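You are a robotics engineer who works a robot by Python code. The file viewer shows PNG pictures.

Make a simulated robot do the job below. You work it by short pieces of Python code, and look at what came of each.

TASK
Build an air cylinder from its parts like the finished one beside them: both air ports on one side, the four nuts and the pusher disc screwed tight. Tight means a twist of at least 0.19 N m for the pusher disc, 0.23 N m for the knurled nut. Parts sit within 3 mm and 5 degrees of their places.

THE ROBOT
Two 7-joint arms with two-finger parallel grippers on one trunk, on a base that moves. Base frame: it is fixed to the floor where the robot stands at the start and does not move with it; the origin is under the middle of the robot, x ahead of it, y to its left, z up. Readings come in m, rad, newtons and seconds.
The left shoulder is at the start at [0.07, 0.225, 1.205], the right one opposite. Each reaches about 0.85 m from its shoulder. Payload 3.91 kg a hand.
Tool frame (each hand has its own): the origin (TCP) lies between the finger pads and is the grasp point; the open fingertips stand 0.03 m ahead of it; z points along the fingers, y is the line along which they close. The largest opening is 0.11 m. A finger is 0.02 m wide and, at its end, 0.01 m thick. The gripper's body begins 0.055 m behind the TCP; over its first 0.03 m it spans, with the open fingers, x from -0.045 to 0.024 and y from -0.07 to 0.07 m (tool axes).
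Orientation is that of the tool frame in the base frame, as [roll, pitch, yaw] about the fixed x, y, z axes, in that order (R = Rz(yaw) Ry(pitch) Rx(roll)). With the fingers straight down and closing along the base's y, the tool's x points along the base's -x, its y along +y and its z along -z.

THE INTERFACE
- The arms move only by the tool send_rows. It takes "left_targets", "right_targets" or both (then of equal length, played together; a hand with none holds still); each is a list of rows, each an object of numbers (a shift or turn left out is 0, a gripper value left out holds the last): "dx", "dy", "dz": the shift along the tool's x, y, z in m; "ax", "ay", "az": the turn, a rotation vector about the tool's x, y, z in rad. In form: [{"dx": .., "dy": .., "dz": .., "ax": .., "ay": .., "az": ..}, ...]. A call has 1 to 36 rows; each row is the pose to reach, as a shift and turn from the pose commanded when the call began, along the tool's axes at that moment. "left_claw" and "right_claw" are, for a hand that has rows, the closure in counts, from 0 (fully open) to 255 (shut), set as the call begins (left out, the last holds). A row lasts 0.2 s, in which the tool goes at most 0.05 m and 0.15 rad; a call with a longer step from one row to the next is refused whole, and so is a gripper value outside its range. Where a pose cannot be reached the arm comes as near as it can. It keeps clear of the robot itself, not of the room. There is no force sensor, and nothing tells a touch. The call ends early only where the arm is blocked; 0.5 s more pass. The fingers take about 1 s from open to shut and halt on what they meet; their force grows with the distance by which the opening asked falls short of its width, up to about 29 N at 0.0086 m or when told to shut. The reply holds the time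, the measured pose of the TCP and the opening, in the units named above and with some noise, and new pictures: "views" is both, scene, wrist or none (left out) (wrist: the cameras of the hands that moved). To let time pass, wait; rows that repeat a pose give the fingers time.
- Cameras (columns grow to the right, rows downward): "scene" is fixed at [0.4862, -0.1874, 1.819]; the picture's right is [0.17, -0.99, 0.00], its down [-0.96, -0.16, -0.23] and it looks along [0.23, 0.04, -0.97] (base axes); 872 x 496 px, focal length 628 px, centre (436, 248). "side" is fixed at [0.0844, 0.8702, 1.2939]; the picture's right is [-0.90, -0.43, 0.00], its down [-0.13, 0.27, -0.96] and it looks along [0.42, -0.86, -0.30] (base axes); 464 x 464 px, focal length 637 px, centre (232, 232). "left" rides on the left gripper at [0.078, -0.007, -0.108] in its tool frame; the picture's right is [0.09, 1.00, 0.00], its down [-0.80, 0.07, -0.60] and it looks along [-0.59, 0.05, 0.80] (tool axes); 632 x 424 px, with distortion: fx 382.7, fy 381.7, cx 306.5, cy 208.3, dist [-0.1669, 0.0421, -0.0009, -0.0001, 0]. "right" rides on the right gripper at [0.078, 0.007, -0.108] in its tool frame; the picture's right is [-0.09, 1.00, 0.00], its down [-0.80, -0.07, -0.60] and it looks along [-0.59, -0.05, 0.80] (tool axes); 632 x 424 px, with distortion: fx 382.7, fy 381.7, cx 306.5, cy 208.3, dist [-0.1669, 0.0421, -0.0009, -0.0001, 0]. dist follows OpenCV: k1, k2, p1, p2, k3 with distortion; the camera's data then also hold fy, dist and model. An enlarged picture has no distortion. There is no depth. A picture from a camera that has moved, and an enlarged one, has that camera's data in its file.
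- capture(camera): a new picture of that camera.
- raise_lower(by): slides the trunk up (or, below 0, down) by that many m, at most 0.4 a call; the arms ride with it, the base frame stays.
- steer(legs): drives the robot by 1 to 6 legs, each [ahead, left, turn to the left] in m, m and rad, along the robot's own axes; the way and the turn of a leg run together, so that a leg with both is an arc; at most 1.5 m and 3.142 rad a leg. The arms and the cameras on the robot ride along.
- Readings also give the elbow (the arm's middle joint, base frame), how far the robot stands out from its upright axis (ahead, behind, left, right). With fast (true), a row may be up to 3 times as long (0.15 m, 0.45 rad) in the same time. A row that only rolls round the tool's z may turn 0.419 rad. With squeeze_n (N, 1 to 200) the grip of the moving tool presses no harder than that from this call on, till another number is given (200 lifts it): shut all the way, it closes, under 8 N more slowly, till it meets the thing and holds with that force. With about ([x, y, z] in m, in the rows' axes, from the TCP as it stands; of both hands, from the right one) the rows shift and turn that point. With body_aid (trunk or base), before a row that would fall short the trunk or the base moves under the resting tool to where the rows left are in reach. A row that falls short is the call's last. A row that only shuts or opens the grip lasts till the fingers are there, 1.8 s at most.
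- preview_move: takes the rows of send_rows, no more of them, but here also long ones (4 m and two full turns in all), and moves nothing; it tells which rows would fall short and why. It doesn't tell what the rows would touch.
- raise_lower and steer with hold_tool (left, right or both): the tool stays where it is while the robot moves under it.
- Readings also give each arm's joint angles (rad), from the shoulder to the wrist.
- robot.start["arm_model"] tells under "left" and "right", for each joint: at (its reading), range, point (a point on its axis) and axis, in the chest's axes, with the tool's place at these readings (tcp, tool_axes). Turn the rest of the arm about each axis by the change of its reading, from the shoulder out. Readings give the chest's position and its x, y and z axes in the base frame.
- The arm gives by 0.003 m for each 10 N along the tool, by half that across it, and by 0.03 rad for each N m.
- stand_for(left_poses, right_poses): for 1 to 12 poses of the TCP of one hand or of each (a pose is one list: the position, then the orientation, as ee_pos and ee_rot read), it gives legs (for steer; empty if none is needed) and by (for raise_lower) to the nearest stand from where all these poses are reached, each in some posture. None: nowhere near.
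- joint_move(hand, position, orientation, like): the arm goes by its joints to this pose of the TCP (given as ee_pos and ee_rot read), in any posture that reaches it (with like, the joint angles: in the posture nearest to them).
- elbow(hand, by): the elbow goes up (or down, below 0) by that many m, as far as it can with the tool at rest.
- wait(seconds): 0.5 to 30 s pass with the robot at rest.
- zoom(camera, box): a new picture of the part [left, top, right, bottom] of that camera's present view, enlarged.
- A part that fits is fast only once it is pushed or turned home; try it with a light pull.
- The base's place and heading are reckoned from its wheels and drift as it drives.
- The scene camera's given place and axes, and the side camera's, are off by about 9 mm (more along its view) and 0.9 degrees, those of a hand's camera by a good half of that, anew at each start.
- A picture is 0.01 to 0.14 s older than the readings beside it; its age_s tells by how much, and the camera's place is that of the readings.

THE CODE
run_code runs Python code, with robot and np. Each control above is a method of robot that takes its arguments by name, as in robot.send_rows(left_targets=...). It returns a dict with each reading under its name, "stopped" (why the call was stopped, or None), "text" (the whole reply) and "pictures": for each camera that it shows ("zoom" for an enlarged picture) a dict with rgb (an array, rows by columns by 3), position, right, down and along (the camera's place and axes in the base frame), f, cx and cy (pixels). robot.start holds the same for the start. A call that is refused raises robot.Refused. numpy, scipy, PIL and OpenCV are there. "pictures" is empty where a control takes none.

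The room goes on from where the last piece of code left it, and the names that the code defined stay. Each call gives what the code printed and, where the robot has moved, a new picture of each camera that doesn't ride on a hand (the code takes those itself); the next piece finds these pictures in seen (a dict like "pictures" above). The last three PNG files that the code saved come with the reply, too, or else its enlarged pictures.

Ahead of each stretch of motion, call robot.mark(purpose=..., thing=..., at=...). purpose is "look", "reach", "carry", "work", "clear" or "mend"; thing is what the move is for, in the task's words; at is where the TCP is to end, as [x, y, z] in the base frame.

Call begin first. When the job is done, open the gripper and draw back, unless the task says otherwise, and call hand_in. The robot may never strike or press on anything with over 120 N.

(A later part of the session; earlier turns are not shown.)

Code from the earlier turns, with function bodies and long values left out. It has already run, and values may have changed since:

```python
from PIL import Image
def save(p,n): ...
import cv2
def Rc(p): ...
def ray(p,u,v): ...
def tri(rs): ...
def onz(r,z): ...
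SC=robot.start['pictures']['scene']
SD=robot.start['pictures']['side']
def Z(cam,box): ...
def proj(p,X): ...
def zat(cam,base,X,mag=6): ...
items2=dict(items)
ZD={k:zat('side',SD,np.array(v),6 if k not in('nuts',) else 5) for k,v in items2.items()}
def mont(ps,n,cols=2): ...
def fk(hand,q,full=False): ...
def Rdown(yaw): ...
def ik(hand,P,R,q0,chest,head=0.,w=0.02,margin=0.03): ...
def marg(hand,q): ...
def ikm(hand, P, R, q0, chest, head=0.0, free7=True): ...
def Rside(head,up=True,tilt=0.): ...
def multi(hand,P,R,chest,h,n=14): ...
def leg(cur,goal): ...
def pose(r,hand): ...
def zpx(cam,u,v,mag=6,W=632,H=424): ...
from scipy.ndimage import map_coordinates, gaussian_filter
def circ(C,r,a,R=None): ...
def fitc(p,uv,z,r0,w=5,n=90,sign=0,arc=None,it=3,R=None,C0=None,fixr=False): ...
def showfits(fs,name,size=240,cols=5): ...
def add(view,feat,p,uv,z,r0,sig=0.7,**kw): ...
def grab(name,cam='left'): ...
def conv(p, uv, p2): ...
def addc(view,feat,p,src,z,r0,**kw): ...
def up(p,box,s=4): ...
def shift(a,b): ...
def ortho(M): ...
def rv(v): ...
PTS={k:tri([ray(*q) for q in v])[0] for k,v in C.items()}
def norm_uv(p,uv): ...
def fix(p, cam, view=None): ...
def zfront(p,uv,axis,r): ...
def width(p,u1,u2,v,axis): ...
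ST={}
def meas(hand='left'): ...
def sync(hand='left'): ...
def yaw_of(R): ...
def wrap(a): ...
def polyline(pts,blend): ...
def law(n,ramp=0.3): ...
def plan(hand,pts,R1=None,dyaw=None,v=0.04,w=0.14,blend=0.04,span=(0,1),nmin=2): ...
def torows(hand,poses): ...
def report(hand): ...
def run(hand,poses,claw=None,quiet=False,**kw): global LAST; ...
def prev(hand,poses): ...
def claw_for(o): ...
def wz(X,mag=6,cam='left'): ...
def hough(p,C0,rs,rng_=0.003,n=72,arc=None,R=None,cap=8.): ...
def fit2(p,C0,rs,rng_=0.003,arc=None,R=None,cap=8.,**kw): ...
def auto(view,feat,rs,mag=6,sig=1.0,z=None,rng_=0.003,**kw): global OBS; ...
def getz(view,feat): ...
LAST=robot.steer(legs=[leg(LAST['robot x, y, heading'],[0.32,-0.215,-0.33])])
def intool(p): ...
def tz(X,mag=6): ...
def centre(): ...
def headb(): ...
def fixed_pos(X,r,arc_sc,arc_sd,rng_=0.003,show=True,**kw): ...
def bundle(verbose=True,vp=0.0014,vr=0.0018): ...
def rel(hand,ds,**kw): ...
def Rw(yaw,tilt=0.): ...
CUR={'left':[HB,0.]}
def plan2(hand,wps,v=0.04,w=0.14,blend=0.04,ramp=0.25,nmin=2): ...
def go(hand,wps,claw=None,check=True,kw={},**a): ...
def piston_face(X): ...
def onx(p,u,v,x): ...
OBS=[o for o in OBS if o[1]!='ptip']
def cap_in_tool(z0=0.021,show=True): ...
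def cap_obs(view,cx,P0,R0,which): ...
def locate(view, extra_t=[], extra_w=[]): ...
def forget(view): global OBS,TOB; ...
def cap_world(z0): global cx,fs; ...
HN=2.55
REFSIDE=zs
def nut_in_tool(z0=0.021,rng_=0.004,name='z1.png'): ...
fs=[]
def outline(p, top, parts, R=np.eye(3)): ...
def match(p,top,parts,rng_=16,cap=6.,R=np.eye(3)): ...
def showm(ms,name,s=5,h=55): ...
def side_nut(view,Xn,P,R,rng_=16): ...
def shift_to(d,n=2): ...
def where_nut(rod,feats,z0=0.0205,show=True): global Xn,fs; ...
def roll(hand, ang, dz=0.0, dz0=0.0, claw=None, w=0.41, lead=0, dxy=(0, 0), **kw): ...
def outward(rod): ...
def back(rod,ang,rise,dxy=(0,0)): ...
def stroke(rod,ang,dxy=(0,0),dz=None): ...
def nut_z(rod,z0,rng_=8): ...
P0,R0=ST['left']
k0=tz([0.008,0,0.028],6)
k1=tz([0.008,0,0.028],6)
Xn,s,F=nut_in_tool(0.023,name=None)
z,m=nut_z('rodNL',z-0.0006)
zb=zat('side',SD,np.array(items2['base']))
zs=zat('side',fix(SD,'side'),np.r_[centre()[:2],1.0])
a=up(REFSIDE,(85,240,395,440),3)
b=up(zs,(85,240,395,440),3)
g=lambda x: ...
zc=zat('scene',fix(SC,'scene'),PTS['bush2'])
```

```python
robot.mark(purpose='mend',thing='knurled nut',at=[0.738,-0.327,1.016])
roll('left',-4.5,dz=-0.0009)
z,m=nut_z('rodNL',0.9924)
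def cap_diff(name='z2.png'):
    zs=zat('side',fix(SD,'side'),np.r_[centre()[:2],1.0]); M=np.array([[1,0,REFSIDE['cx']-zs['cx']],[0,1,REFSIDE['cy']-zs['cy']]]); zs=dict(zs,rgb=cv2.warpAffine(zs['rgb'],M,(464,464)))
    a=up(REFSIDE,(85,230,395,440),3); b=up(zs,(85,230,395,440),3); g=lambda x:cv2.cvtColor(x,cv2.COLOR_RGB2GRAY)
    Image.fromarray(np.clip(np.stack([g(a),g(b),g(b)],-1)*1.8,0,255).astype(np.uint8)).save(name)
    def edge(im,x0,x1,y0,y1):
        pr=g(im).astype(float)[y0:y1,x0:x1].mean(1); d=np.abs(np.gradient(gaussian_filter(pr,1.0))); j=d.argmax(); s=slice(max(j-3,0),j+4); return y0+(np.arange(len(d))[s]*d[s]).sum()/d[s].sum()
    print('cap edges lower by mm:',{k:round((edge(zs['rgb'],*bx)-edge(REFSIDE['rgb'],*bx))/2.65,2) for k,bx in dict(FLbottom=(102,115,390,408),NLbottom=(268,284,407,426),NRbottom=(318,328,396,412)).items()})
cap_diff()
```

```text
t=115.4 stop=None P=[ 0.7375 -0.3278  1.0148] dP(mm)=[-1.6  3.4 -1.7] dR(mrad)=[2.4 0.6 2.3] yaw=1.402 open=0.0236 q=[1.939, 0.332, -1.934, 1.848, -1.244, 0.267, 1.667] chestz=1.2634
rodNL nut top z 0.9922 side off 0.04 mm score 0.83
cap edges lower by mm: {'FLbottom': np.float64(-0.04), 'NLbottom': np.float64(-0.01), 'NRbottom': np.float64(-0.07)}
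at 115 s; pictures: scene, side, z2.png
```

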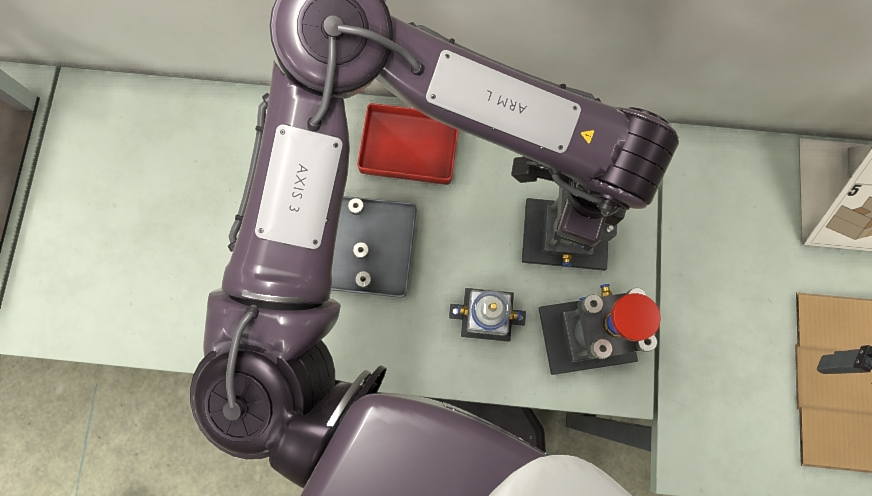

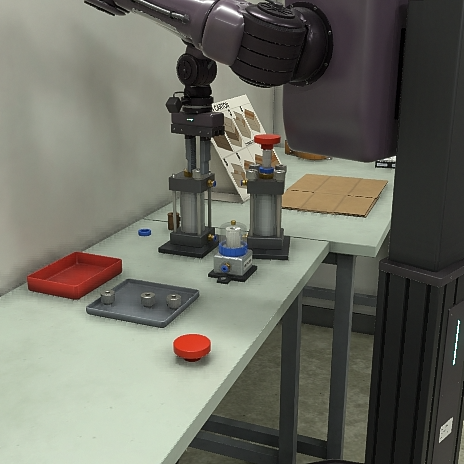

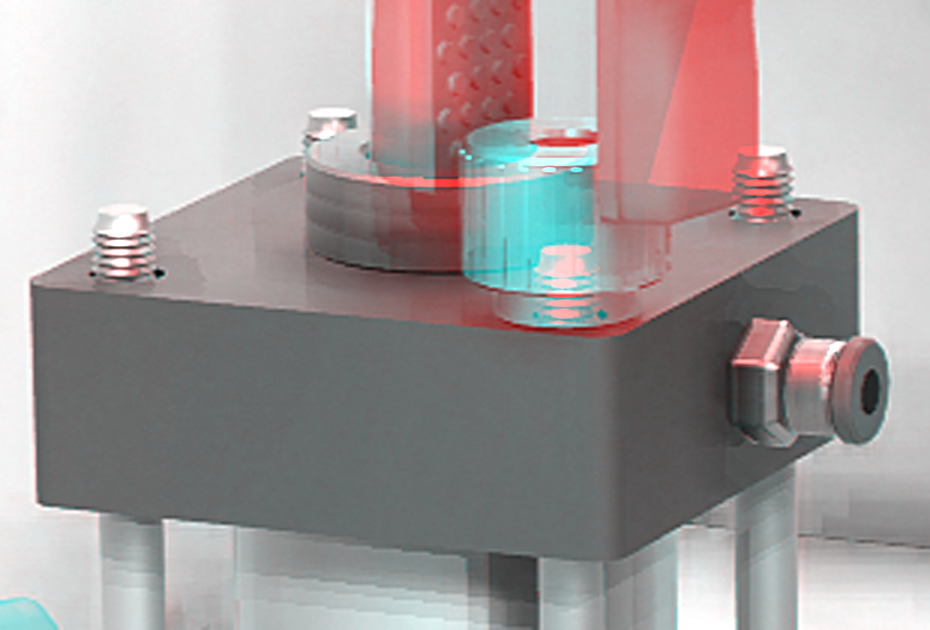

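```python
def leave(rod,o=0.032):
    robot.mark(purpose='clear',thing='knurled nut',at=[float(PTS[rod][0]),float(PTS[rod][1]),1.05])
    P0,R0=ST['left']; run('left',[(P0,R0)],claw=claw_for(o),quiet=True)
    P,R=meas(); ST['left']=(np.r_[PTS[rod][:2],P[2]+0.0005],R0)
def pick_nut(k,via,hd=HN):
    N=PTS[k]; robot.mark(purpose='reach',thing='knurled nut',at=[float(N[0]),float(N[1]),0.849])
    if not go('left',via+[([N[0]-0.0,N[1]-0.01,0.915],hd,0),([N[0],N[1],0.872],hd,0)],claw=claw_for(0.032),blend=[0.02]+[0.06]*(len(via)-1)+[0.03]): return False
    Xn,s,F=nut_in_tool(0.044,0.007,name=None)
    if s<0.8: print('nut not found'); save(robot.capture(camera='left')['pictures']['left'],'l.png'); return False
    P0,R0=ST['left']; d=R0@(Xn-[0,0,0.021])
    run('left',[(P0+d*np.array([a,a,b]),R0) for a,b in((0.5,0.1),(0.9,0.35),(1,0.7),(1,0.92),(1,1))],claw=claw_for(0.040))
    Xn,s,F=nut_in_tool(0.021,name=None)
    if s<0.8 or np.abs(Xn-[0,0,0.021]).max()>0.004: print('check'); save(robot.capture(camera='left')['pictures']['left'],'l.png'); return False
    P0,R0=ST['left']; run('left',[(P0+R0@((Xn-[0,0,0.021])*[1,0.7,0.7]),R0)]*4,claw=255)
    Xn,s,F=nut_in_tool(0.021,name='z1.png'); ST['left']=(N+[0,0,Xn[2]],R0)
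    return 0.02<LAST['left_opening']<0.028
leave('rodNL'); P0=ST['left'][0]; print(CUR)
ok=pick_nut('nutA',[(P0+[0,0,0.03],CUR['left'][0],0),([0.745,-0.20,1.03],2.1,0)])
print(ok)
```

```text
{'left': [np.float64(1.3999999999999995), np.float64(0.0)]}
t=120.8 stop=None P=[ 0.7559 -0.0081  0.8725] dP(mm)=[ 0.3 -2.2  0.5] dR(mrad)=[-5.3  0.8 -1.9] yaw=2.548 open=0.0318 q=[1.817, 1.374, -2.3, 2.082, -1.11, -0.185, 1.962] chestz=1.2588
nut in tool [0.0035 0.0037 0.046 ] score 0.97 med 0.23
t=124.4 stop=None P=[ 0.7552 -0.0033  0.8445] dP(mm)=[ 0.5 -2.5 -2.5] dR(mrad)=[-3.9  4.2 -1.7] yaw=2.548 open=0.0404 q=[1.745, 1.365, -2.29, 2.051, -1.056, -0.206, 1.932] chestz=1.2487
nut in tool [0.0006 0.001  0.02  ] score 0.97 med 0.24
t=125.2 stop=None P=[ 0.7552 -0.0033  0.848 ] dP(mm)=[ 0.6 -3.4  0.3] dR(mrad)=[-2.1 -1.7 -2.4] yaw=2.548 open=0.0236 q=[1.752, 1.372, -2.286, 2.061, -1.065, -0.213, 1.936] chestz=1.2486
nut in tool [-0.0004 -0.0002  0.0214] score 0.93 med 0.24
True
at 125 s; pictures: scene, side, z1.png
```

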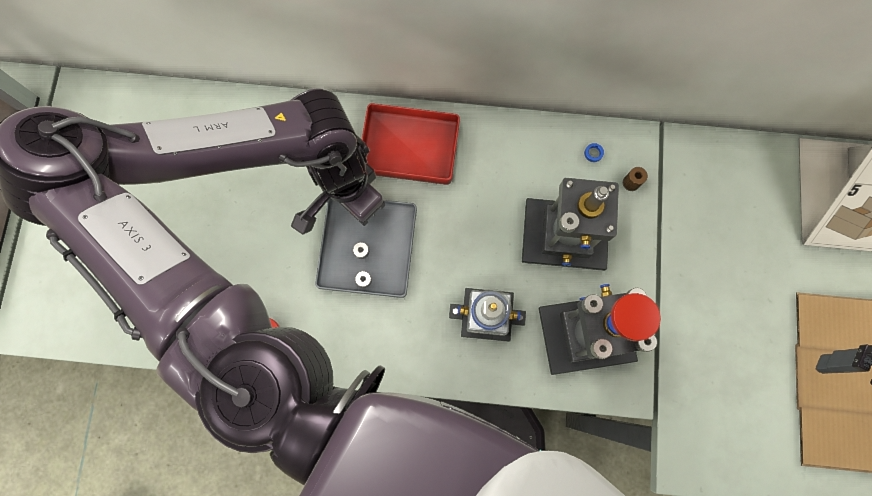

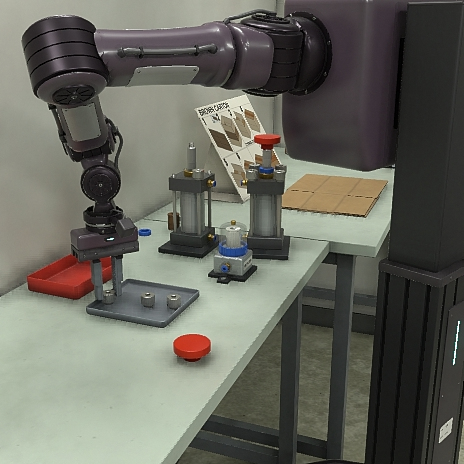

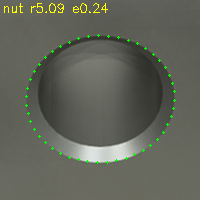

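```python
k='rodFR'; Rk=PTS[k]; P0=ST['left'][0]
robot.mark(purpose='carry',thing='knurled nut',at=[float(Rk[0]),float(Rk[1]),1.018])
go('left',[(P0+[0,-0.005,0.06],HN,0),([0.80,-0.22,1.07],HN,0),([0.825,-0.35,1.07],HN,0),([Rk[0]+0.002,Rk[1]-0.002,1.06],HN,0),([Rk[0],Rk[1]-0.002,1.03],HN,0)],blend=[0.04,0.06,0.03,0.015])
p=robot.capture(camera='left')['pictures']['left']; save(p,'l.png')
off,P,R=where_nut(k,['rodFL','rodNR'],0.0214)
showfits(fs,'z2.png',size=200,cols=3)
```

```text
t=129.4 stop=None P=[ 0.8006 -0.3793  1.0283] dP(mm)=[-0.8  5.1 -1.7] dR(mrad)=[-0.3 -1.  -1.6] yaw=2.548 open=0.0236 q=[2.0, 0.143, -2.016, 1.485, -1.223, 0.449, 2.641] chestz=1.2482
nut in tool [-0.0005 -0.0001  0.0217] score 1.0 med 0.24
tmp rodFL moved mm [-1.36 -0.48  0.  ] r 2.91 score 1.0
tmp rodNR moved mm [-0.85 -0.06  0.  ] r 2.91 score 1.0
tmp corr [ 0.1 -0.1 -0.4  0.8  0.3  1.2] maxres 0.4
side match 0.72
tmp corr [ 0.  -0.  -0.4  0.8  0.3  1.2] maxres 0.5
TCP [ 0.8014 -0.379   1.0295] nut top [ 0.8018 -0.3794  1.0079] bottom off mm [0.42 3.03 8.06]
at 129 s; pictures: scene, side, l.png, z1.png, z2.png
```

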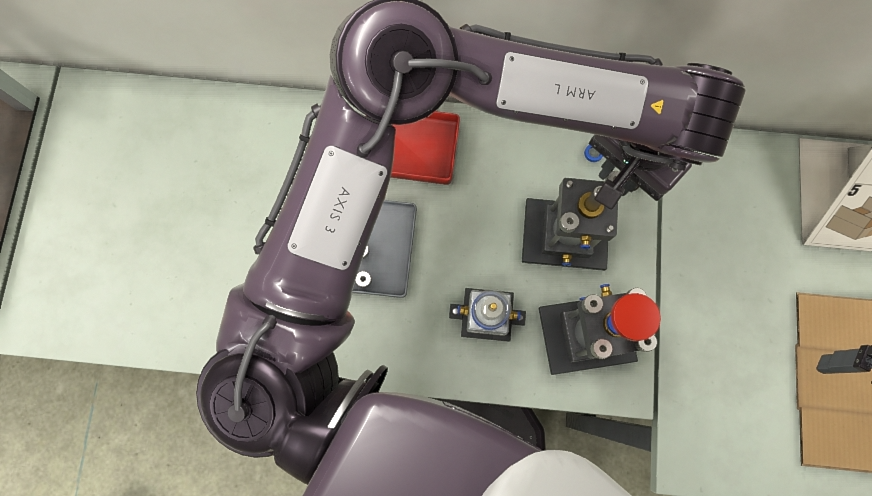

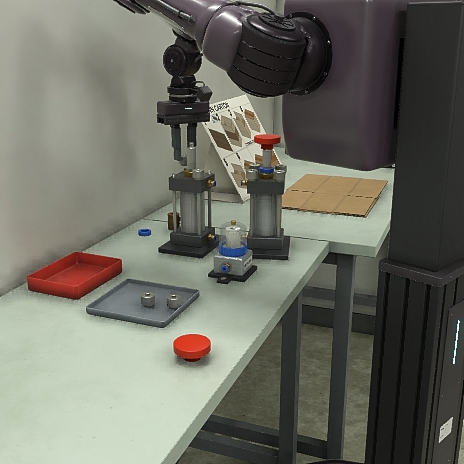

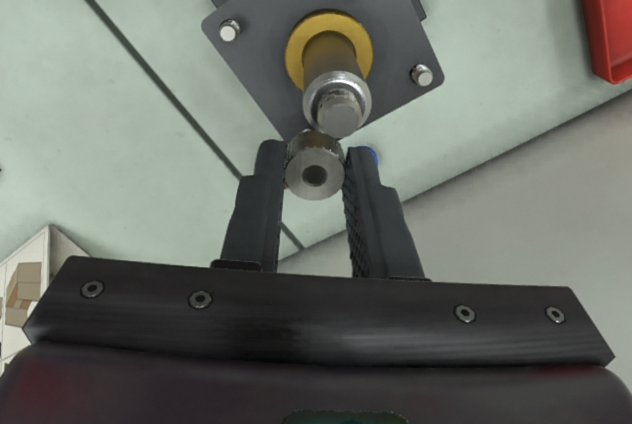

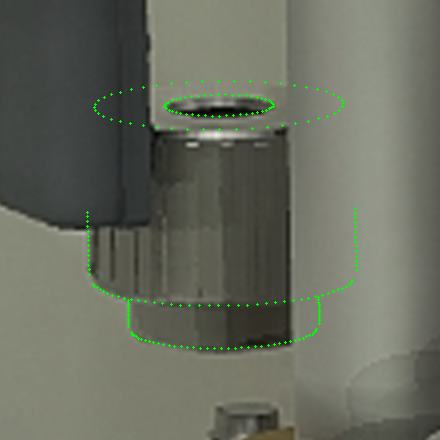

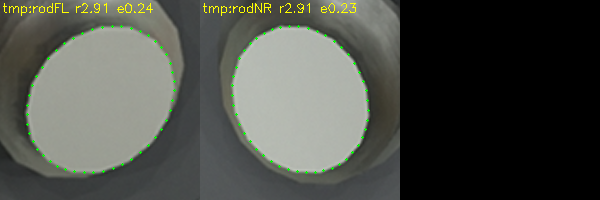

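```python
def set_nut(k,off,feats):
    shift_to([-off[0],-off[1],0.003-off[2]],3)
    off,P,R=where_nut(k,feats,Xn[2],False)
    if np.linalg.norm(off[:2])>0.0016: print('still off'); return False
    dx,dy=-off[:2]*0.9; dz=-0.0040-off[2]
    rel('left',[[dx,dy,dz*0.25],[dx,dy,dz*0.7],[dx,dy,dz]])
    off,P,R=where_nut(k,feats,Xn[2])
    return off[2]<-0.002 and np.linalg.norm(off[:2])<0.001
ok=set_nut(k,off,['rodFL','rodNR']); print(ok)
A=5.2
if ok:
    robot.mark(purpose='work',thing='knurled nut',at=[float(Rk[0]),float(Rk[1]),1.016])
    z0,m0=nut_z(k,0.9969)
    roll('left',A,dz=0.00104,dz0=0.0005)
    z,m=nut_z(k,z0-0.001); showm([m0,m],'z1.png',4)
```

```text
t=130.2 stop=None P=[ 0.8008 -0.3822  1.0255] dP(mm)=[-0.2  5.3  0.6] dR(mrad)=[-0.7 -2.7 -3.1] yaw=2.547 open=0.0236 q=[1.991, 0.136, -2.018, 1.48, -1.22, 0.442, 2.644] chestz=1.2482
nut in tool [-0.0005 -0.0001  0.0216] score 1.0 med 0.22
tmp rodFL moved mm [ 0.29 -1.22  0.  ] r 2.94 score 1.0
tmp rodNR moved mm [ 0.19 -1.29  0.  ] r 2.94 score 1.0
tmp corr [ 0.   0.   0.1 -0.2  1.2 -0.2] maxres 0.1
side match 0.69
tmp corr [-0.   0.1  0.2 -0.1  1.2 -0.3] maxres 1.2
TCP [ 0.8006 -0.3809  1.0252] nut top [ 0.801  -0.3813  1.0036] bottom off mm [-0.36  1.1   3.83]
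t=131.1 stop=None P=[ 0.8004 -0.3819  1.0189] dP(mm)=[-0.9  6.6  1.8] dR(mrad)=[ 0.  -2.7 -1.2] yaw=2.549 open=0.0235 q=[1.976, 0.129, -2.021, 1.471, -1.213, 0.431, 2.646] chestz=1.2483
nut in tool [-0.0006 -0.0001  0.0218] score 1.0 med 0.01
tmp rodFL moved mm [-0.27  0.16  0.  ] r 2.94 score 1.0
tmp rodNR moved mm [-0.37  0.14  0.  ] r 2.93 score 1.0
tmp corr [-0.   0.   0.2  0.4 -0.1 -0.1] maxres 0.2
side match 0.68
tmp corr [ 0.   0.1  0.3  0.4 -0.1 -0.3] maxres 0.6
TCP [ 0.8008 -0.382   1.0186] nut top [ 0.8013 -0.3824  0.9968] bottom off mm [-0.06  0.02 -3.02]
True
rodFR nut top z 0.9966 side off 0.04 mm score 0.69
t=134.4 stop=None P=[ 0.7999 -0.3833  1.0175] dP(mm)=[-1.4  5.2  1.9] dR(mrad)=[-6.9  0.6 -5.8] yaw=-2.656 open=0.0235 q=[2.159, 0.035, -2.283, 1.539, -0.89, 0.602, -2.384] chestz=1.2497
rodFR nut top z 0.9954 side off 0.28 mm score 0.54
at 134 s; pictures: scene, side, z1.png
```

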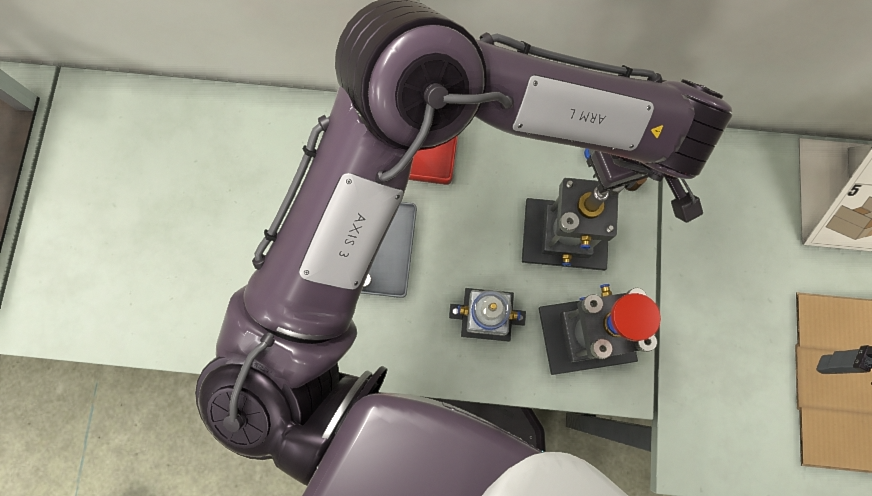

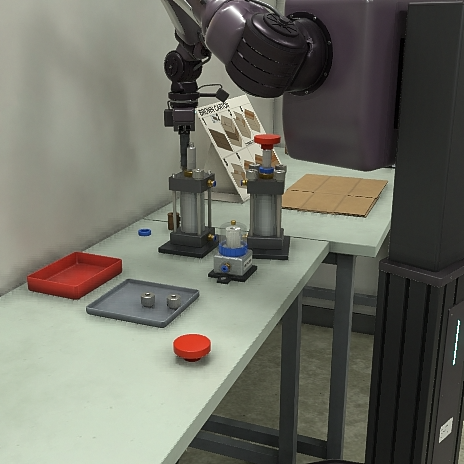

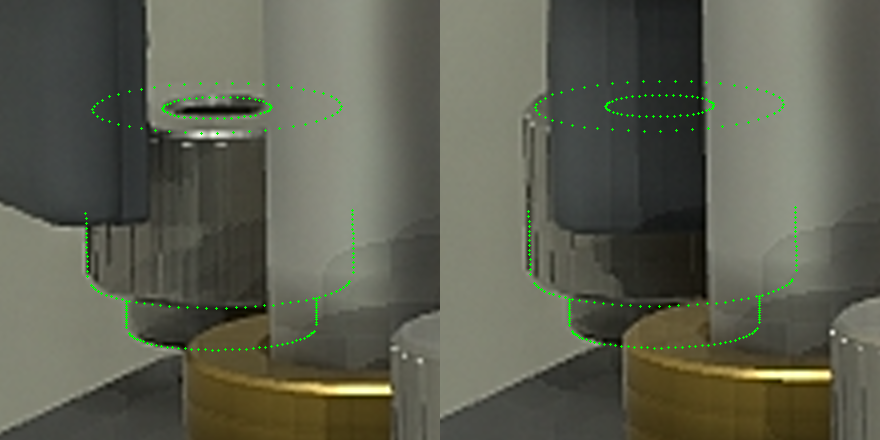

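```python
def cycle(k,z,A=5.2,rise=0.001,dz=None,Ab=None):
    back(k,A if Ab is None else Ab,rise)
    z,m=nut_z(k,z,5); Xn,s,F=nut_in_tool(0.03-(z-0.9858),name=None)
    if s<0.8: print('nut not seen'); return None
    R0=ST['left'][1]; d=(R0@[Xn[0],Xn[1],0])[:2]*0.7; tips=z-(0.03-Xn[2]); dzz=np.clip(tips-0.9858,-0.002,0.002)*0.7
    print('  corr',np.round(d*1000,2),'tips',round(tips,4))
    roll('left',A,dz=A/2/np.pi*0.00125 if dz is None else dz,dz0=dzz,claw=255,lead=3,dxy=d)
    return z
for i in range(3):
    z=cycle(k,z,rise=0.0002 if i==0 else 0.001)
    if z is None: break
    z-=0.00104
z,m=nut_z(k,z,5); showm([m],'z1.png',4); cap_diff()
```

```text
rodFR nut top z 0.9958 side off 0.23 mm score 0.70
nut in tool [ 0.0002 -0.0003  0.0195] score 0.99 med 0.24
  corr [-0.22 -0.13] tips 0.9853
t=143.3 stop=None P=[ 0.8003 -0.3841  1.0149] dP(mm)=[-1.   4.7 -0.2] dR(mrad)=[-4.5  3.1 -0.7] yaw=-2.651 open=0.0236 q=[2.183, 0.016, -2.323, 1.552, -0.831, 0.621, -2.347] chestz=1.2485
rodFR nut top z 0.9943 side off 1.17 mm score 0.71
nut in tool [-0.0002  0.0004  0.0213] score 1.0 med 0.23
  corr [0.26 0.12] tips 0.9856
t=151.6 stop=None P=[ 0.8008 -0.3846  1.0165] dP(mm)=[-1.   4.2  1.3] dR(mrad)=[-3.5  2.8 -1.7] yaw=-2.652 open=0.0236 q=[2.171, 0.021, -2.311, 1.543, -0.853, 0.616, -2.361] chestz=1.2487
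rodFR nut top z 0.9936 side off 1.05 mm score 0.67
nut in tool [-0.0003  0.0009  0.0225] score 1.0 med 0.24
  corr [0.52 0.43] tips 0.9861
t=159.9 stop=None P=[ 0.8013 -0.3836  1.0139] dP(mm)=[-1.2  5.  -1. ] dR(mrad)=[-1.1 -0.7 -6.6] yaw=-2.657 open=0.0235 q=[2.155, 0.026, -2.295, 1.538, -0.88, 0.602, -2.379] chestz=1.2513
rodFR nut top z 0.9930 side off 0.06 mm score 0.53
cap edges lower by mm: {'FLbottom': np.float64(-0.04), 'NLbottom': np.float64(-0.02), 'NRbottom': np.float64(-0.01)}
at 160 s; pictures: scene, side, z1.png, z2.png
```

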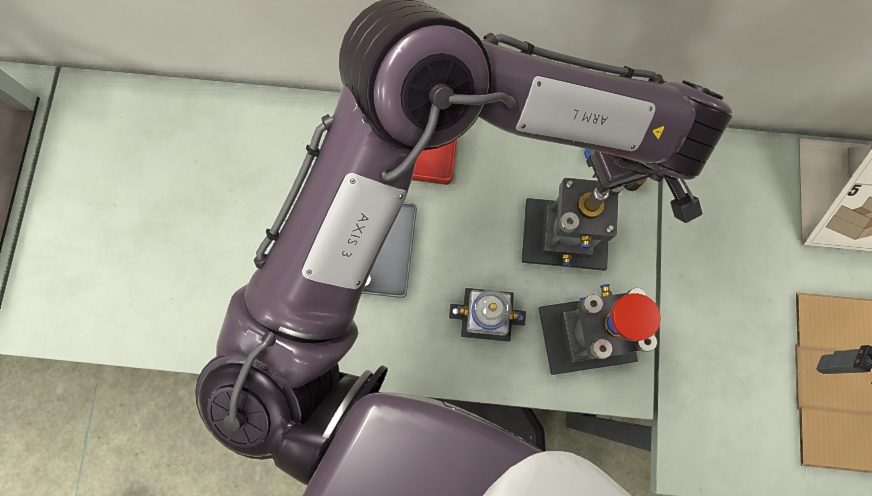

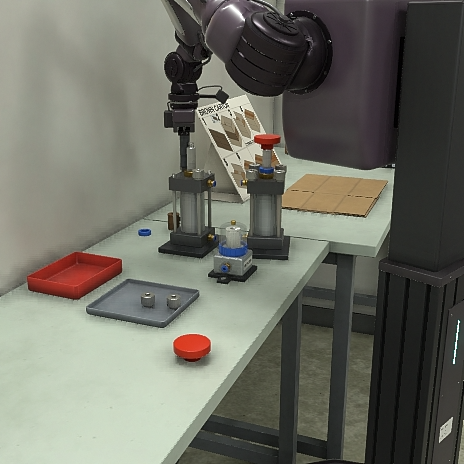

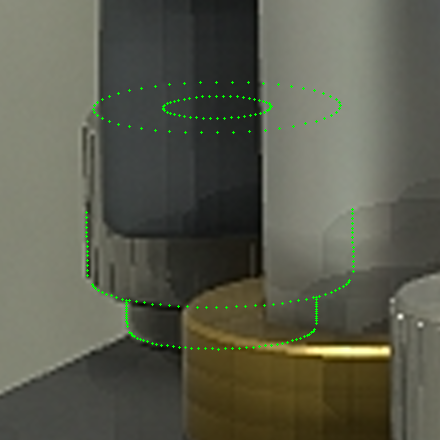

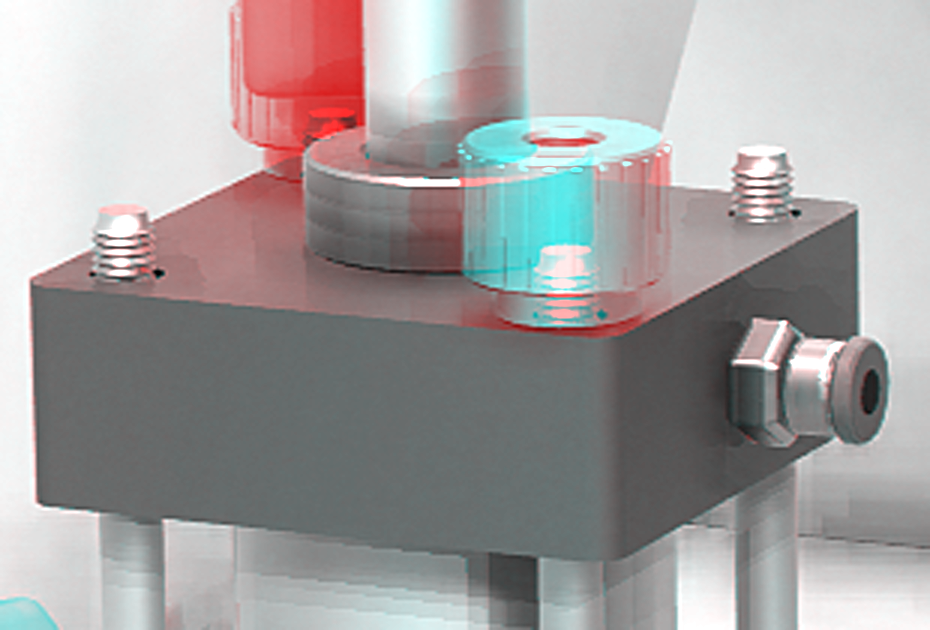

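```python
def knurl(z0=0.0225):
    Xn,s,F=nut_in_tool(z0,name=None); zt=tz(Xn+[0.008,0,0.004],6); g=cv2.cvtColor(zt['rgb'],cv2.COLOR_RGB2GRAY).astype(float)
    a=np.radians(np.arange(-45,45,0.25)); pr=0
    for dz in np.arange(0.0009,0.0021,0.0002):
        q=proj(zt,circ(Xn+[0,0,dz],0.0125,a)); pr=pr+map_coordinates(g,[q[:,1],q[:,0]],order=1)
    e=np.abs(pr-gaussian_filter(pr,12)); c=(e*np.hanning(len(a))*np.exp(-24j*a)).sum(); ph=-np.degrees(np.angle(c))/24
    print('  knurl phase %.1f deg (of 15), strength %.2f'%(ph,abs(c)/(e*np.hanning(len(a))).sum())); return ph,zt
z=0.9928
back(k,5.2,0.001); Xn,s,F=nut_in_tool(0.023,name=None)
R0=ST['left'][1]; d=(R0@[Xn[0],Xn[1],0])*0.7; tips=z-(0.03-Xn[2]); d[2]=-np.clip(tips-0.9853,-0.002,0.002)*0.7; print(d,tips)
ph0,k0=knurl()
roll('left',4.45,dz=0.0007,dz0=-d[2],claw=255,lead=3,dxy=d[:2]); ph1,k1=knurl()
roll('left',0.654,w=0.25); ph2,k2=knurl()
mont([k0,k1,k2],'z1.png',3); cap_diff(); z,m=nut_z(k,0.992,4)
```

```text
nut in tool [ 0.0006 -0.001   0.0218] score 0.98 med 0.24
[-0.0007 -0.0003  0.0005] 0.9845511263016452
nut in tool [ 0.0006 -0.001   0.0218] score 0.97 med 0.24
  knurl phase -3.9 deg (of 15), strength 0.29
t=167.9 stop=None P=[ 0.8007 -0.3828  1.0146] dP(mm)=[-1.4  6.4 -1.2] dR(mrad)=[-0.9 -2.5  1.2] yaw=-1.899 open=0.0235 q=[2.159, 0.028, -2.29, 1.538, -0.887, 0.6, -1.623] chestz=1.2477
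nut in tool [ 0.0005 -0.0002  0.0225] score 0.98 med 0.24
  knurl phase -3.1 deg (of 15), strength 0.44
t=169.0 stop=None P=[ 0.8016 -0.3838  1.0146] dP(mm)=[-0.4  5.3 -1.1] dR(mrad)=[-0.4 -2.5  4.6] yaw=-2.549 open=0.0235 q=[2.166, 0.021, -2.3, 1.541, -0.869, 0.607, -2.264] chestz=1.2493
nut in tool [ 0.0004 -0.0001  0.0226] score 1.0 med 0.24
  knurl phase -3.2 deg (of 15), strength 0.27
cap edges lower by mm: {'FLbottom': np.float64(0.04), 'NLbottom': np.float64(-0.13), 'NRbottom': np.float64(-0.08)}
rodFR nut top z 0.9922 side off 0.09 mm score 0.54
at 169 s; pictures: scene, side, z1.png, z2.png
```

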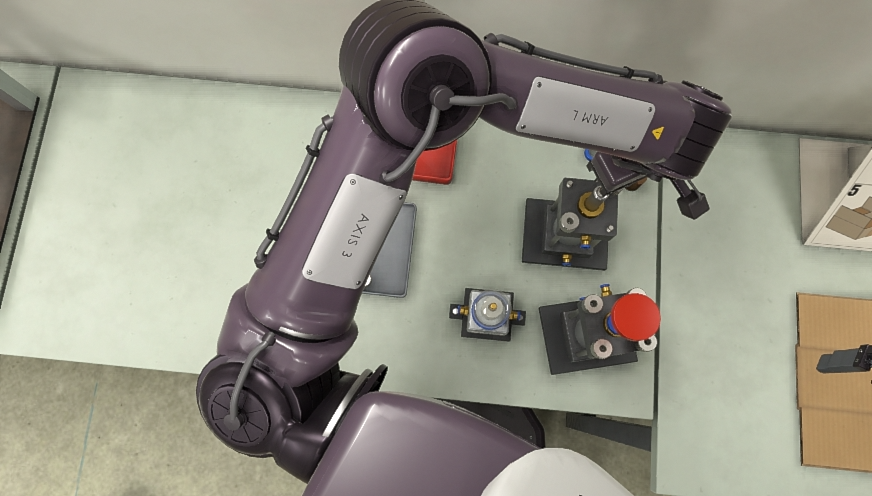

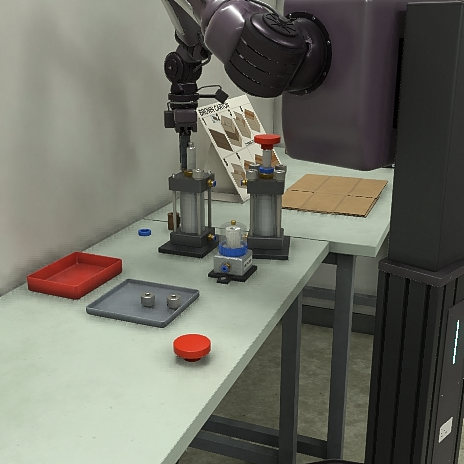

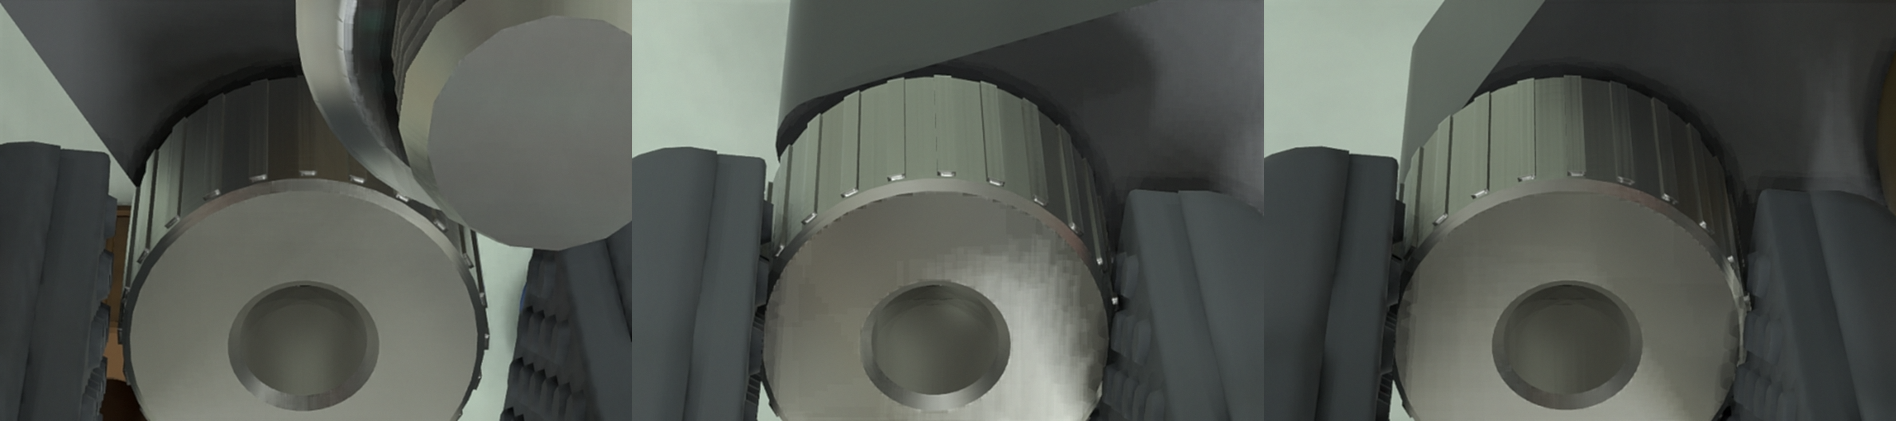

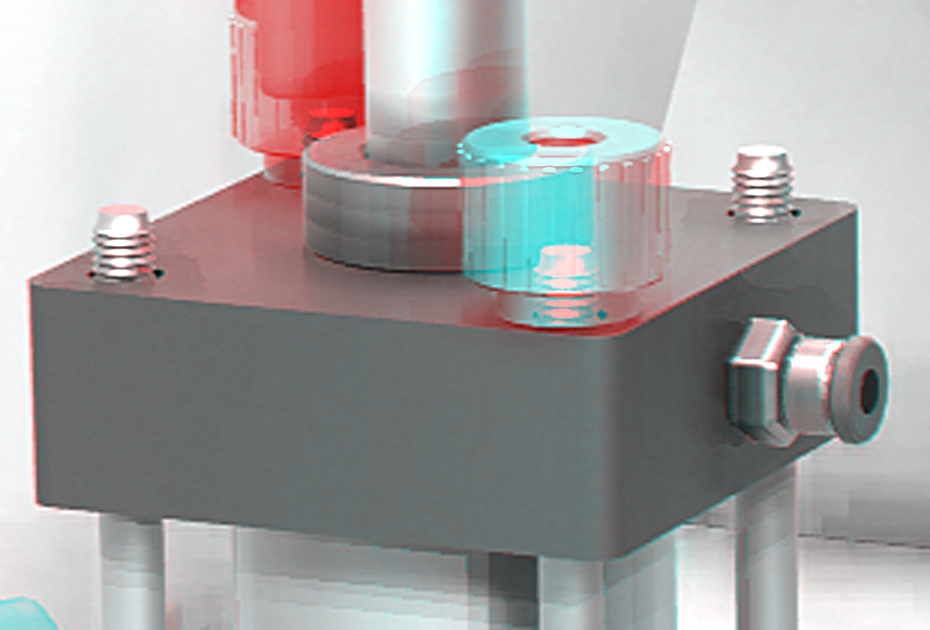

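```python
def pick_nut(k,via,hd=HN,**a):
    N=PTS[k]; robot.mark(purpose='reach',thing='knurled nut',at=[float(N[0]),float(N[1]),0.849])
    if not go('left',via+[([N[0]+0.005,N[1]-0.015,0.905],hd,0),([N[0],N[1]+0.002,0.870],hd,0)],claw=claw_for(0.0287),blend=[0.012]+[0.05]*(len(via)-1)+[0.025],**a): return False
    return grip_nut(k)
def grip_nut(k):
    global Xn
    N=PTS[k]; Xn,s,F=nut_in_tool(0.042,0.007,name=None)
    if s<0.8: print('nut not found'); save(robot.capture(camera='left')['pictures']['left'],'l.png'); return False
    P0,R0=ST['left']; d=R0@(Xn-[0,0,0.021])
    run('left',[(P0+d*np.array([a,a,b]),R0) for a,b in((0.5,0.05),(0.9,0.2),(1,0.55),(1,0.88),(1,1))],claw=claw_for(0.040))
    Xn,s,F=nut_in_tool(0.021,name=None)
    if s<0.8 or np.abs(Xn-[0,0,0.021]).max()>0.004: print('check'); save(robot.capture(camera='left')['pictures']['left'],'l.png'); return False
    P0,R0=ST['left']; run('left',[(P0+R0@((Xn-[0,0,0.021])*[0.8,0.7,0.5]),R0)]*4,claw=255)
    Xn,s,F=nut_in_tool(0.021,name='z1.png'); ST['left']=(N+[0,0,Xn[2]],R0)
    return 0.02<LAST['left_opening']<0.028
leave('rodFR',0.0287); P0=ST['left'][0]; y0=CUR['left'][0]; print(y0)
ok=pick_nut('nutC',[(P0+[0,0,0.025],y0,0),([0.83,-0.37,1.06],y0+0.6,0),([0.82,-0.26,1.06],y0+2.0,0),([0.73,-0.13,0.96],y0+4.2,0)],w=0.33,kw=dict(fast=True))
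print(ok)
```

```text
-2.5540000000000003
t=175.0 stop=None P=[ 0.6819 -0.0281  0.8674] dP(mm)=[-2.1 -1.9 -2.6] dR(mrad)=[-2.7  4.8 -2.5] yaw=2.548 open=0.0285 q=[1.684, 1.443, -2.203, 2.32, -1.164, -0.33, 2.115] chestz=1.2484
nut in tool [0.0016 0.0029 0.041 ] score 0.93 med 0.24
t=176.3 stop=None P=[ 0.6834 -0.0248  0.8475] dP(mm)=[-0.9 -1.8 -2.4] dR(mrad)=[ 1.1 -1.2 -5.3] yaw=2.545 open=0.0404 q=[1.632, 1.428, -2.225, 2.279, -1.089, -0.368, 2.07] chestz=1.2484
nut in tool [ 0.0001 -0.0009  0.0223] score 0.98 med 0.25
t=177.6 stop=None P=[ 0.6838 -0.0269  0.8478] dP(mm)=[-0.1 -3.4 -1.5] dR(mrad)=[-0.2 -1.1 -5.3] yaw=2.545 open=0.024 q=[1.63, 1.419, -2.225, 2.278, -1.086, -0.368, 2.077] chestz=1.2484
nut in tool [ 0.0007 -0.0001  0.0214] score 0.97 med 0.25
True
at 178 s; pictures: scene, side, z1.png
```

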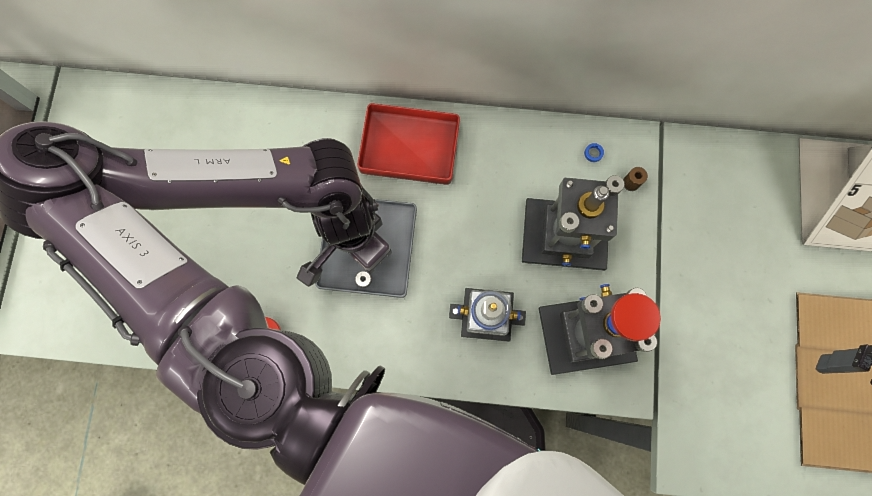

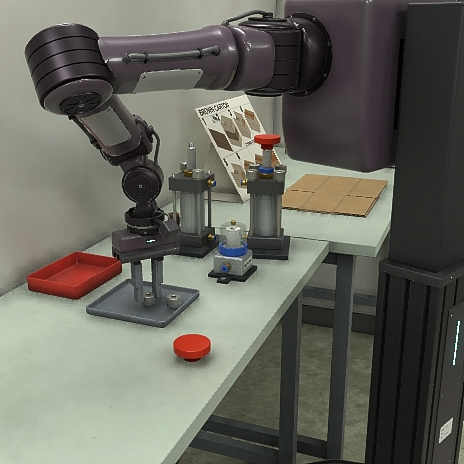

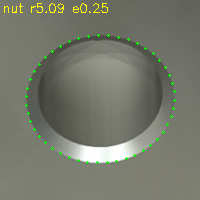

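```python
PTS['nNL']=np.r_[PTS['rodNL'][:2],0.9922]; PTS['nFR']=np.r_[PTS['rodFR'][:2],0.9919]
def where_nut(rod,feats,z0=0.0205,show=True):
    global fs,Xn
    Xn,s,F=nut_in_tool(z0,name=None); forget('tmp'); p=fix(grab('tmp'),'left'); fs=[]
    for k in feats:
        u,v=proj(p,PTS[k])[0]
        if not(15<u<615 and 15<v<255): print('out of view',k); continue
        F=auto('tmp',k,(0.0028,0.003) if k[0]=='r' else (0.0048,0.005) if k=='ptip' else (0.005,0.0052),rng_=0.004,cap=4,sig=1.5 if k[0]=='r' else 3)
        if F['score']<0.8: OBS.pop(); print('dropped',k)
    P,R=locate('tmp'); m=side_nut('tmp',Xn,P,R); P,R=locate('tmp'); forget('tmp')
    off=P+R@(Xn+[0,0,0.0215])-PTS[rod]; print('TCP',P,'nut top',P+R@Xn,'bottom off mm',np.round(off*1000,2))
    if show: showm([m],'z1.png',4)
    return off,P,R
k='rodFL'; Rk=PTS[k]; P0=ST['left'][0]
robot.mark(purpose='carry',thing='knurled nut',at=[float(Rk[0]),float(Rk[1]),1.018])
go('left',[(P0+[0.003,-0.005,0.05],HN,0),([0.79,-0.21,1.05],HN,0),([Rk[0]+0.008,Rk[1]+0.008,1.05],HN,0),([Rk[0]+0.003,Rk[1]-0.001,1.03],HN,0)],blend=[0.035,0.06,0.02])
p=robot.capture(camera='left')['pictures']['left']; save(p,'l.png')
FE=['nNL','nFR','rodNR']
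off,P,R=where_nut(k,FE,0.0214)
showfits(fs,'z2.png',size=200,cols=3)
```

```text
t=181.5 stop=None P=[ 0.7987 -0.3213  1.0287] dP(mm)=[-1.8  3.  -1.3] dR(mrad)=[-5.1  0.5 -4.7] yaw=2.545 open=0.024 q=[2.021, 0.337, -2.016, 1.682, -1.23, 0.386, 2.63] chestz=1.2498
nut in tool [ 0.0006 -0.0001  0.0216] score 0.97 med 0.24
tmp nNL moved mm [-1.5   0.27  0.  ] r 5.12 score 0.99
tmp nFR moved mm [-1.61  0.16  0.  ] r 5.11 score 0.84
tmp rodNR moved mm [-1.65  0.23  0.  ] r 2.95 score 1.0
tmp corr [-0.  -0.1  0.3  1.6 -0.2 -0. ] maxres 0.4
side match 0.96
tmp corr [-0.2  0.   0.3  1.6 -0.3 -0.3] maxres 0.6
TCP [ 0.8003 -0.3216  1.0284] nut top [ 0.7997 -0.3215  1.0068] bottom off mm [2.24 1.69 6.96]
at 181 s; pictures: scene, side, l.png, z1.png, z2.png
```

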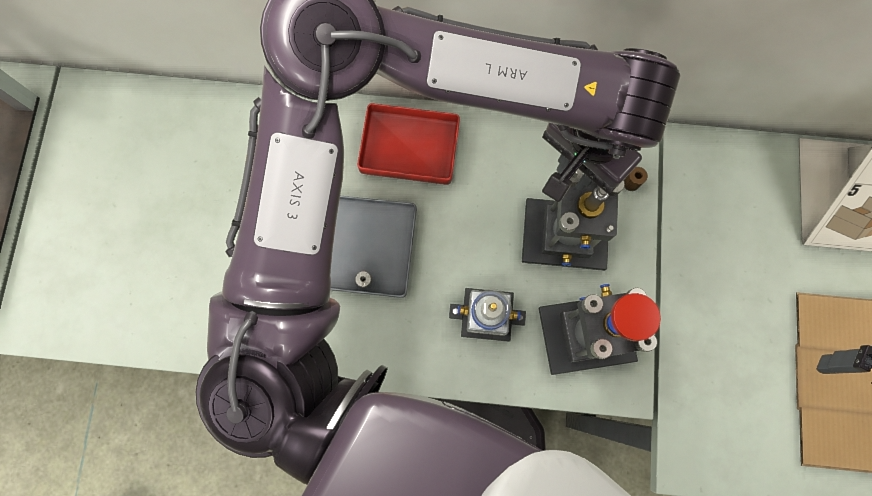

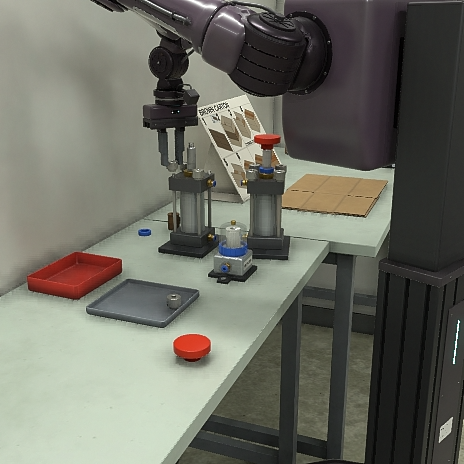

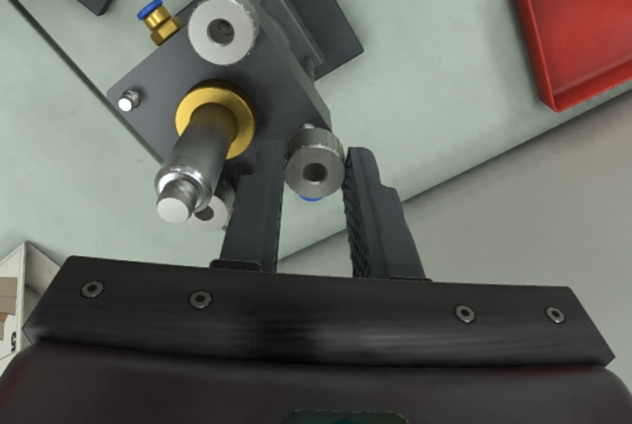

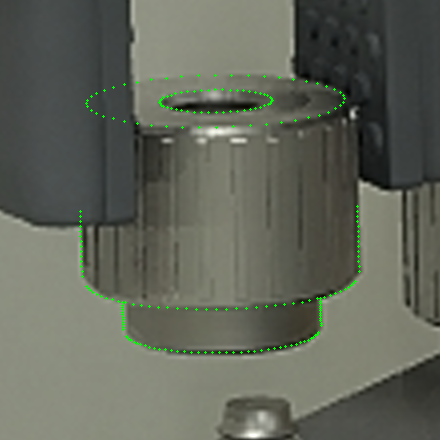

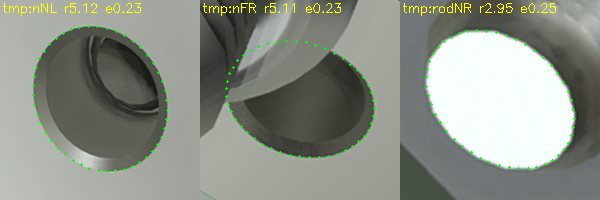

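```python
ok=set_nut(k,off,FE); print(ok); A=5.3
if ok:
    robot.mark(purpose='work',thing='knurled nut',at=[float(Rk[0]),float(Rk[1]),1.016])
    z0,m0=nut_z(k,0.9969)
    roll('left',A,dz=0.00105,dz0=0.0004,dxy=(ST['left'][1]@Xn)[:2]*0.6)
    z,m=nut_z(k,z0-0.001)
    if z<z0-0.0006:
        for i in range(3):
            z=cycle(k,z,A,rise=0.0002 if i==0 else 0.001)
            if z is None: break
            z-=0.00105
        z,m=nut_z(k,z,5)
    showm([m0,m],'z1.png',4)
```

```text
t=182.3 stop=None P=[ 0.7969 -0.3231  1.0244] dP(mm)=[-1.4  2.8 -1.6] dR(mrad)=[-4.2  0.7 -4.2] yaw=2.546 open=0.024 q=[2.012, 0.335, -2.012, 1.689, -1.227, 0.375, 2.642] chestz=1.2498
nut in tool [ 0.0006 -0.0001  0.0216] score 0.97 med 0.24
tmp nNL moved mm [-0.2  -0.45  0.  ] r 5.12 score 0.99
tmp nFR moved mm [-0.46 -0.41  0.  ] r 5.1 score 0.73
dropped nFR
tmp rodNR moved mm [-0.35 -0.41  0.  ] r 2.94 score 1.0
tmp corr [-0.  -0.1  0.2  0.3  0.5  0.1] maxres 0.5
side match 0.95
tmp corr [-0.1  0.   0.2  0.3  0.5  0. ] maxres 0.9
TCP [ 0.7972 -0.3227  1.0244] nut top [ 0.7966 -0.3225  1.0028] bottom off mm [-0.9   0.66  3.03]
t=183.2 stop=None P=[ 0.7985 -0.3239  1.0204] dP(mm)=[-0.5  2.7  1.4] dR(mrad)=[-6.3  2.9 -4.6] yaw=2.545 open=0.024 q=[2.0, 0.333, -2.018, 1.682, -1.22, 0.367, 2.637] chestz=1.2498
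nut in tool [ 0.0005 -0.0001  0.0219] score 0.97 med 0.24
tmp nNL moved mm [ 0.81 -1.11  0.  ] r 5.17 score 0.99
tmp nFR moved mm [ 1.43 -1.72  0.  ] r 5.12 score 0.81
tmp rodNR moved mm [ 0.75 -1.69  0.  ] r 2.97 score 1.0
tmp corr [ 0.1 -0.1  0.1 -0.6  0.7 -1.4] maxres 0.3
side match 0.92
tmp corr [-0.  -0.   0.1 -0.6  0.7 -1.5] maxres 0.3
TCP [ 0.7979 -0.3232  1.0189] nut top [ 0.7973 -0.3232  0.997 ] bottom off mm [-0.21 -0.02 -2.77]
True
rodFL nut top z 0.9969 side off 0.09 mm score 0.93
t=186.6 stop=None P=[ 0.7966 -0.3244  1.0186] dP(mm)=[-2.1  2.1  1. ] dR(mrad)=[ 0.   3.3 -4.8] yaw=-2.755 open=0.024 q=[2.218, 0.201, -2.314, 1.733, -0.888, 0.534, -2.51] chestz=1.249
rodFL nut top z 0.9960 side off 0.13 mm score 0.65
rodFL nut top z 0.9959 side off 0.05 mm score 0.95
nut in tool [-0.0001 -0.0007  0.0216] score 0.98 med 0.24
  corr [-0.22 -0.42] tips 0.9874
t=195.0 stop=None P=[ 0.7987 -0.3241  1.0148] dP(mm)=[-0.   2.6 -0.8] dR(mrad)=[-0.2  1.5 -5.5] yaw=-2.756 open=0.0238 q=[2.217, 0.201, -2.318, 1.738, -0.883, 0.527, -2.505] chestz=1.2476
rodFL nut top z 0.9948 side off 0.09 mm score 0.96
nut in tool [ 0.0001 -0.0001  0.0219] score 0.98 med 0.23
  corr [-0.09  0.01] tips 0.9867
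t=203.4 stop=None P=[ 0.7981 -0.3232  1.015 ] dP(mm)=[-0.7  3.2  0.1] dR(mrad)=[-2.1  0.4 -3.5] yaw=-2.753 open=0.0239 q=[2.215, 0.204, -2.313, 1.738, -0.888, 0.525, -2.506] chestz=1.2493
rodFL nut top z 0.9938 side off 0.09 mm score 0.96
nut in tool [ 0.0008 -0.0006  0.0224] score 0.99 med 0.24
  corr [-0.67 -0.02] tips 0.9862
t=211.8 stop=None P=[ 0.7977 -0.323   1.013 ] dP(mm)=[-0.6  3.2 -1.6] dR(mrad)=[-1.7  4.7 -7.4] yaw=-2.757 open=0.0232 q=[2.213, 0.208, -2.314, 1.74, -0.885, 0.524, -2.512] chestz=1.2492
rodFL nut top z 0.9929 side off 0.04 mm score 0.66
at 212 s; pictures: scene, side, z1.png
```

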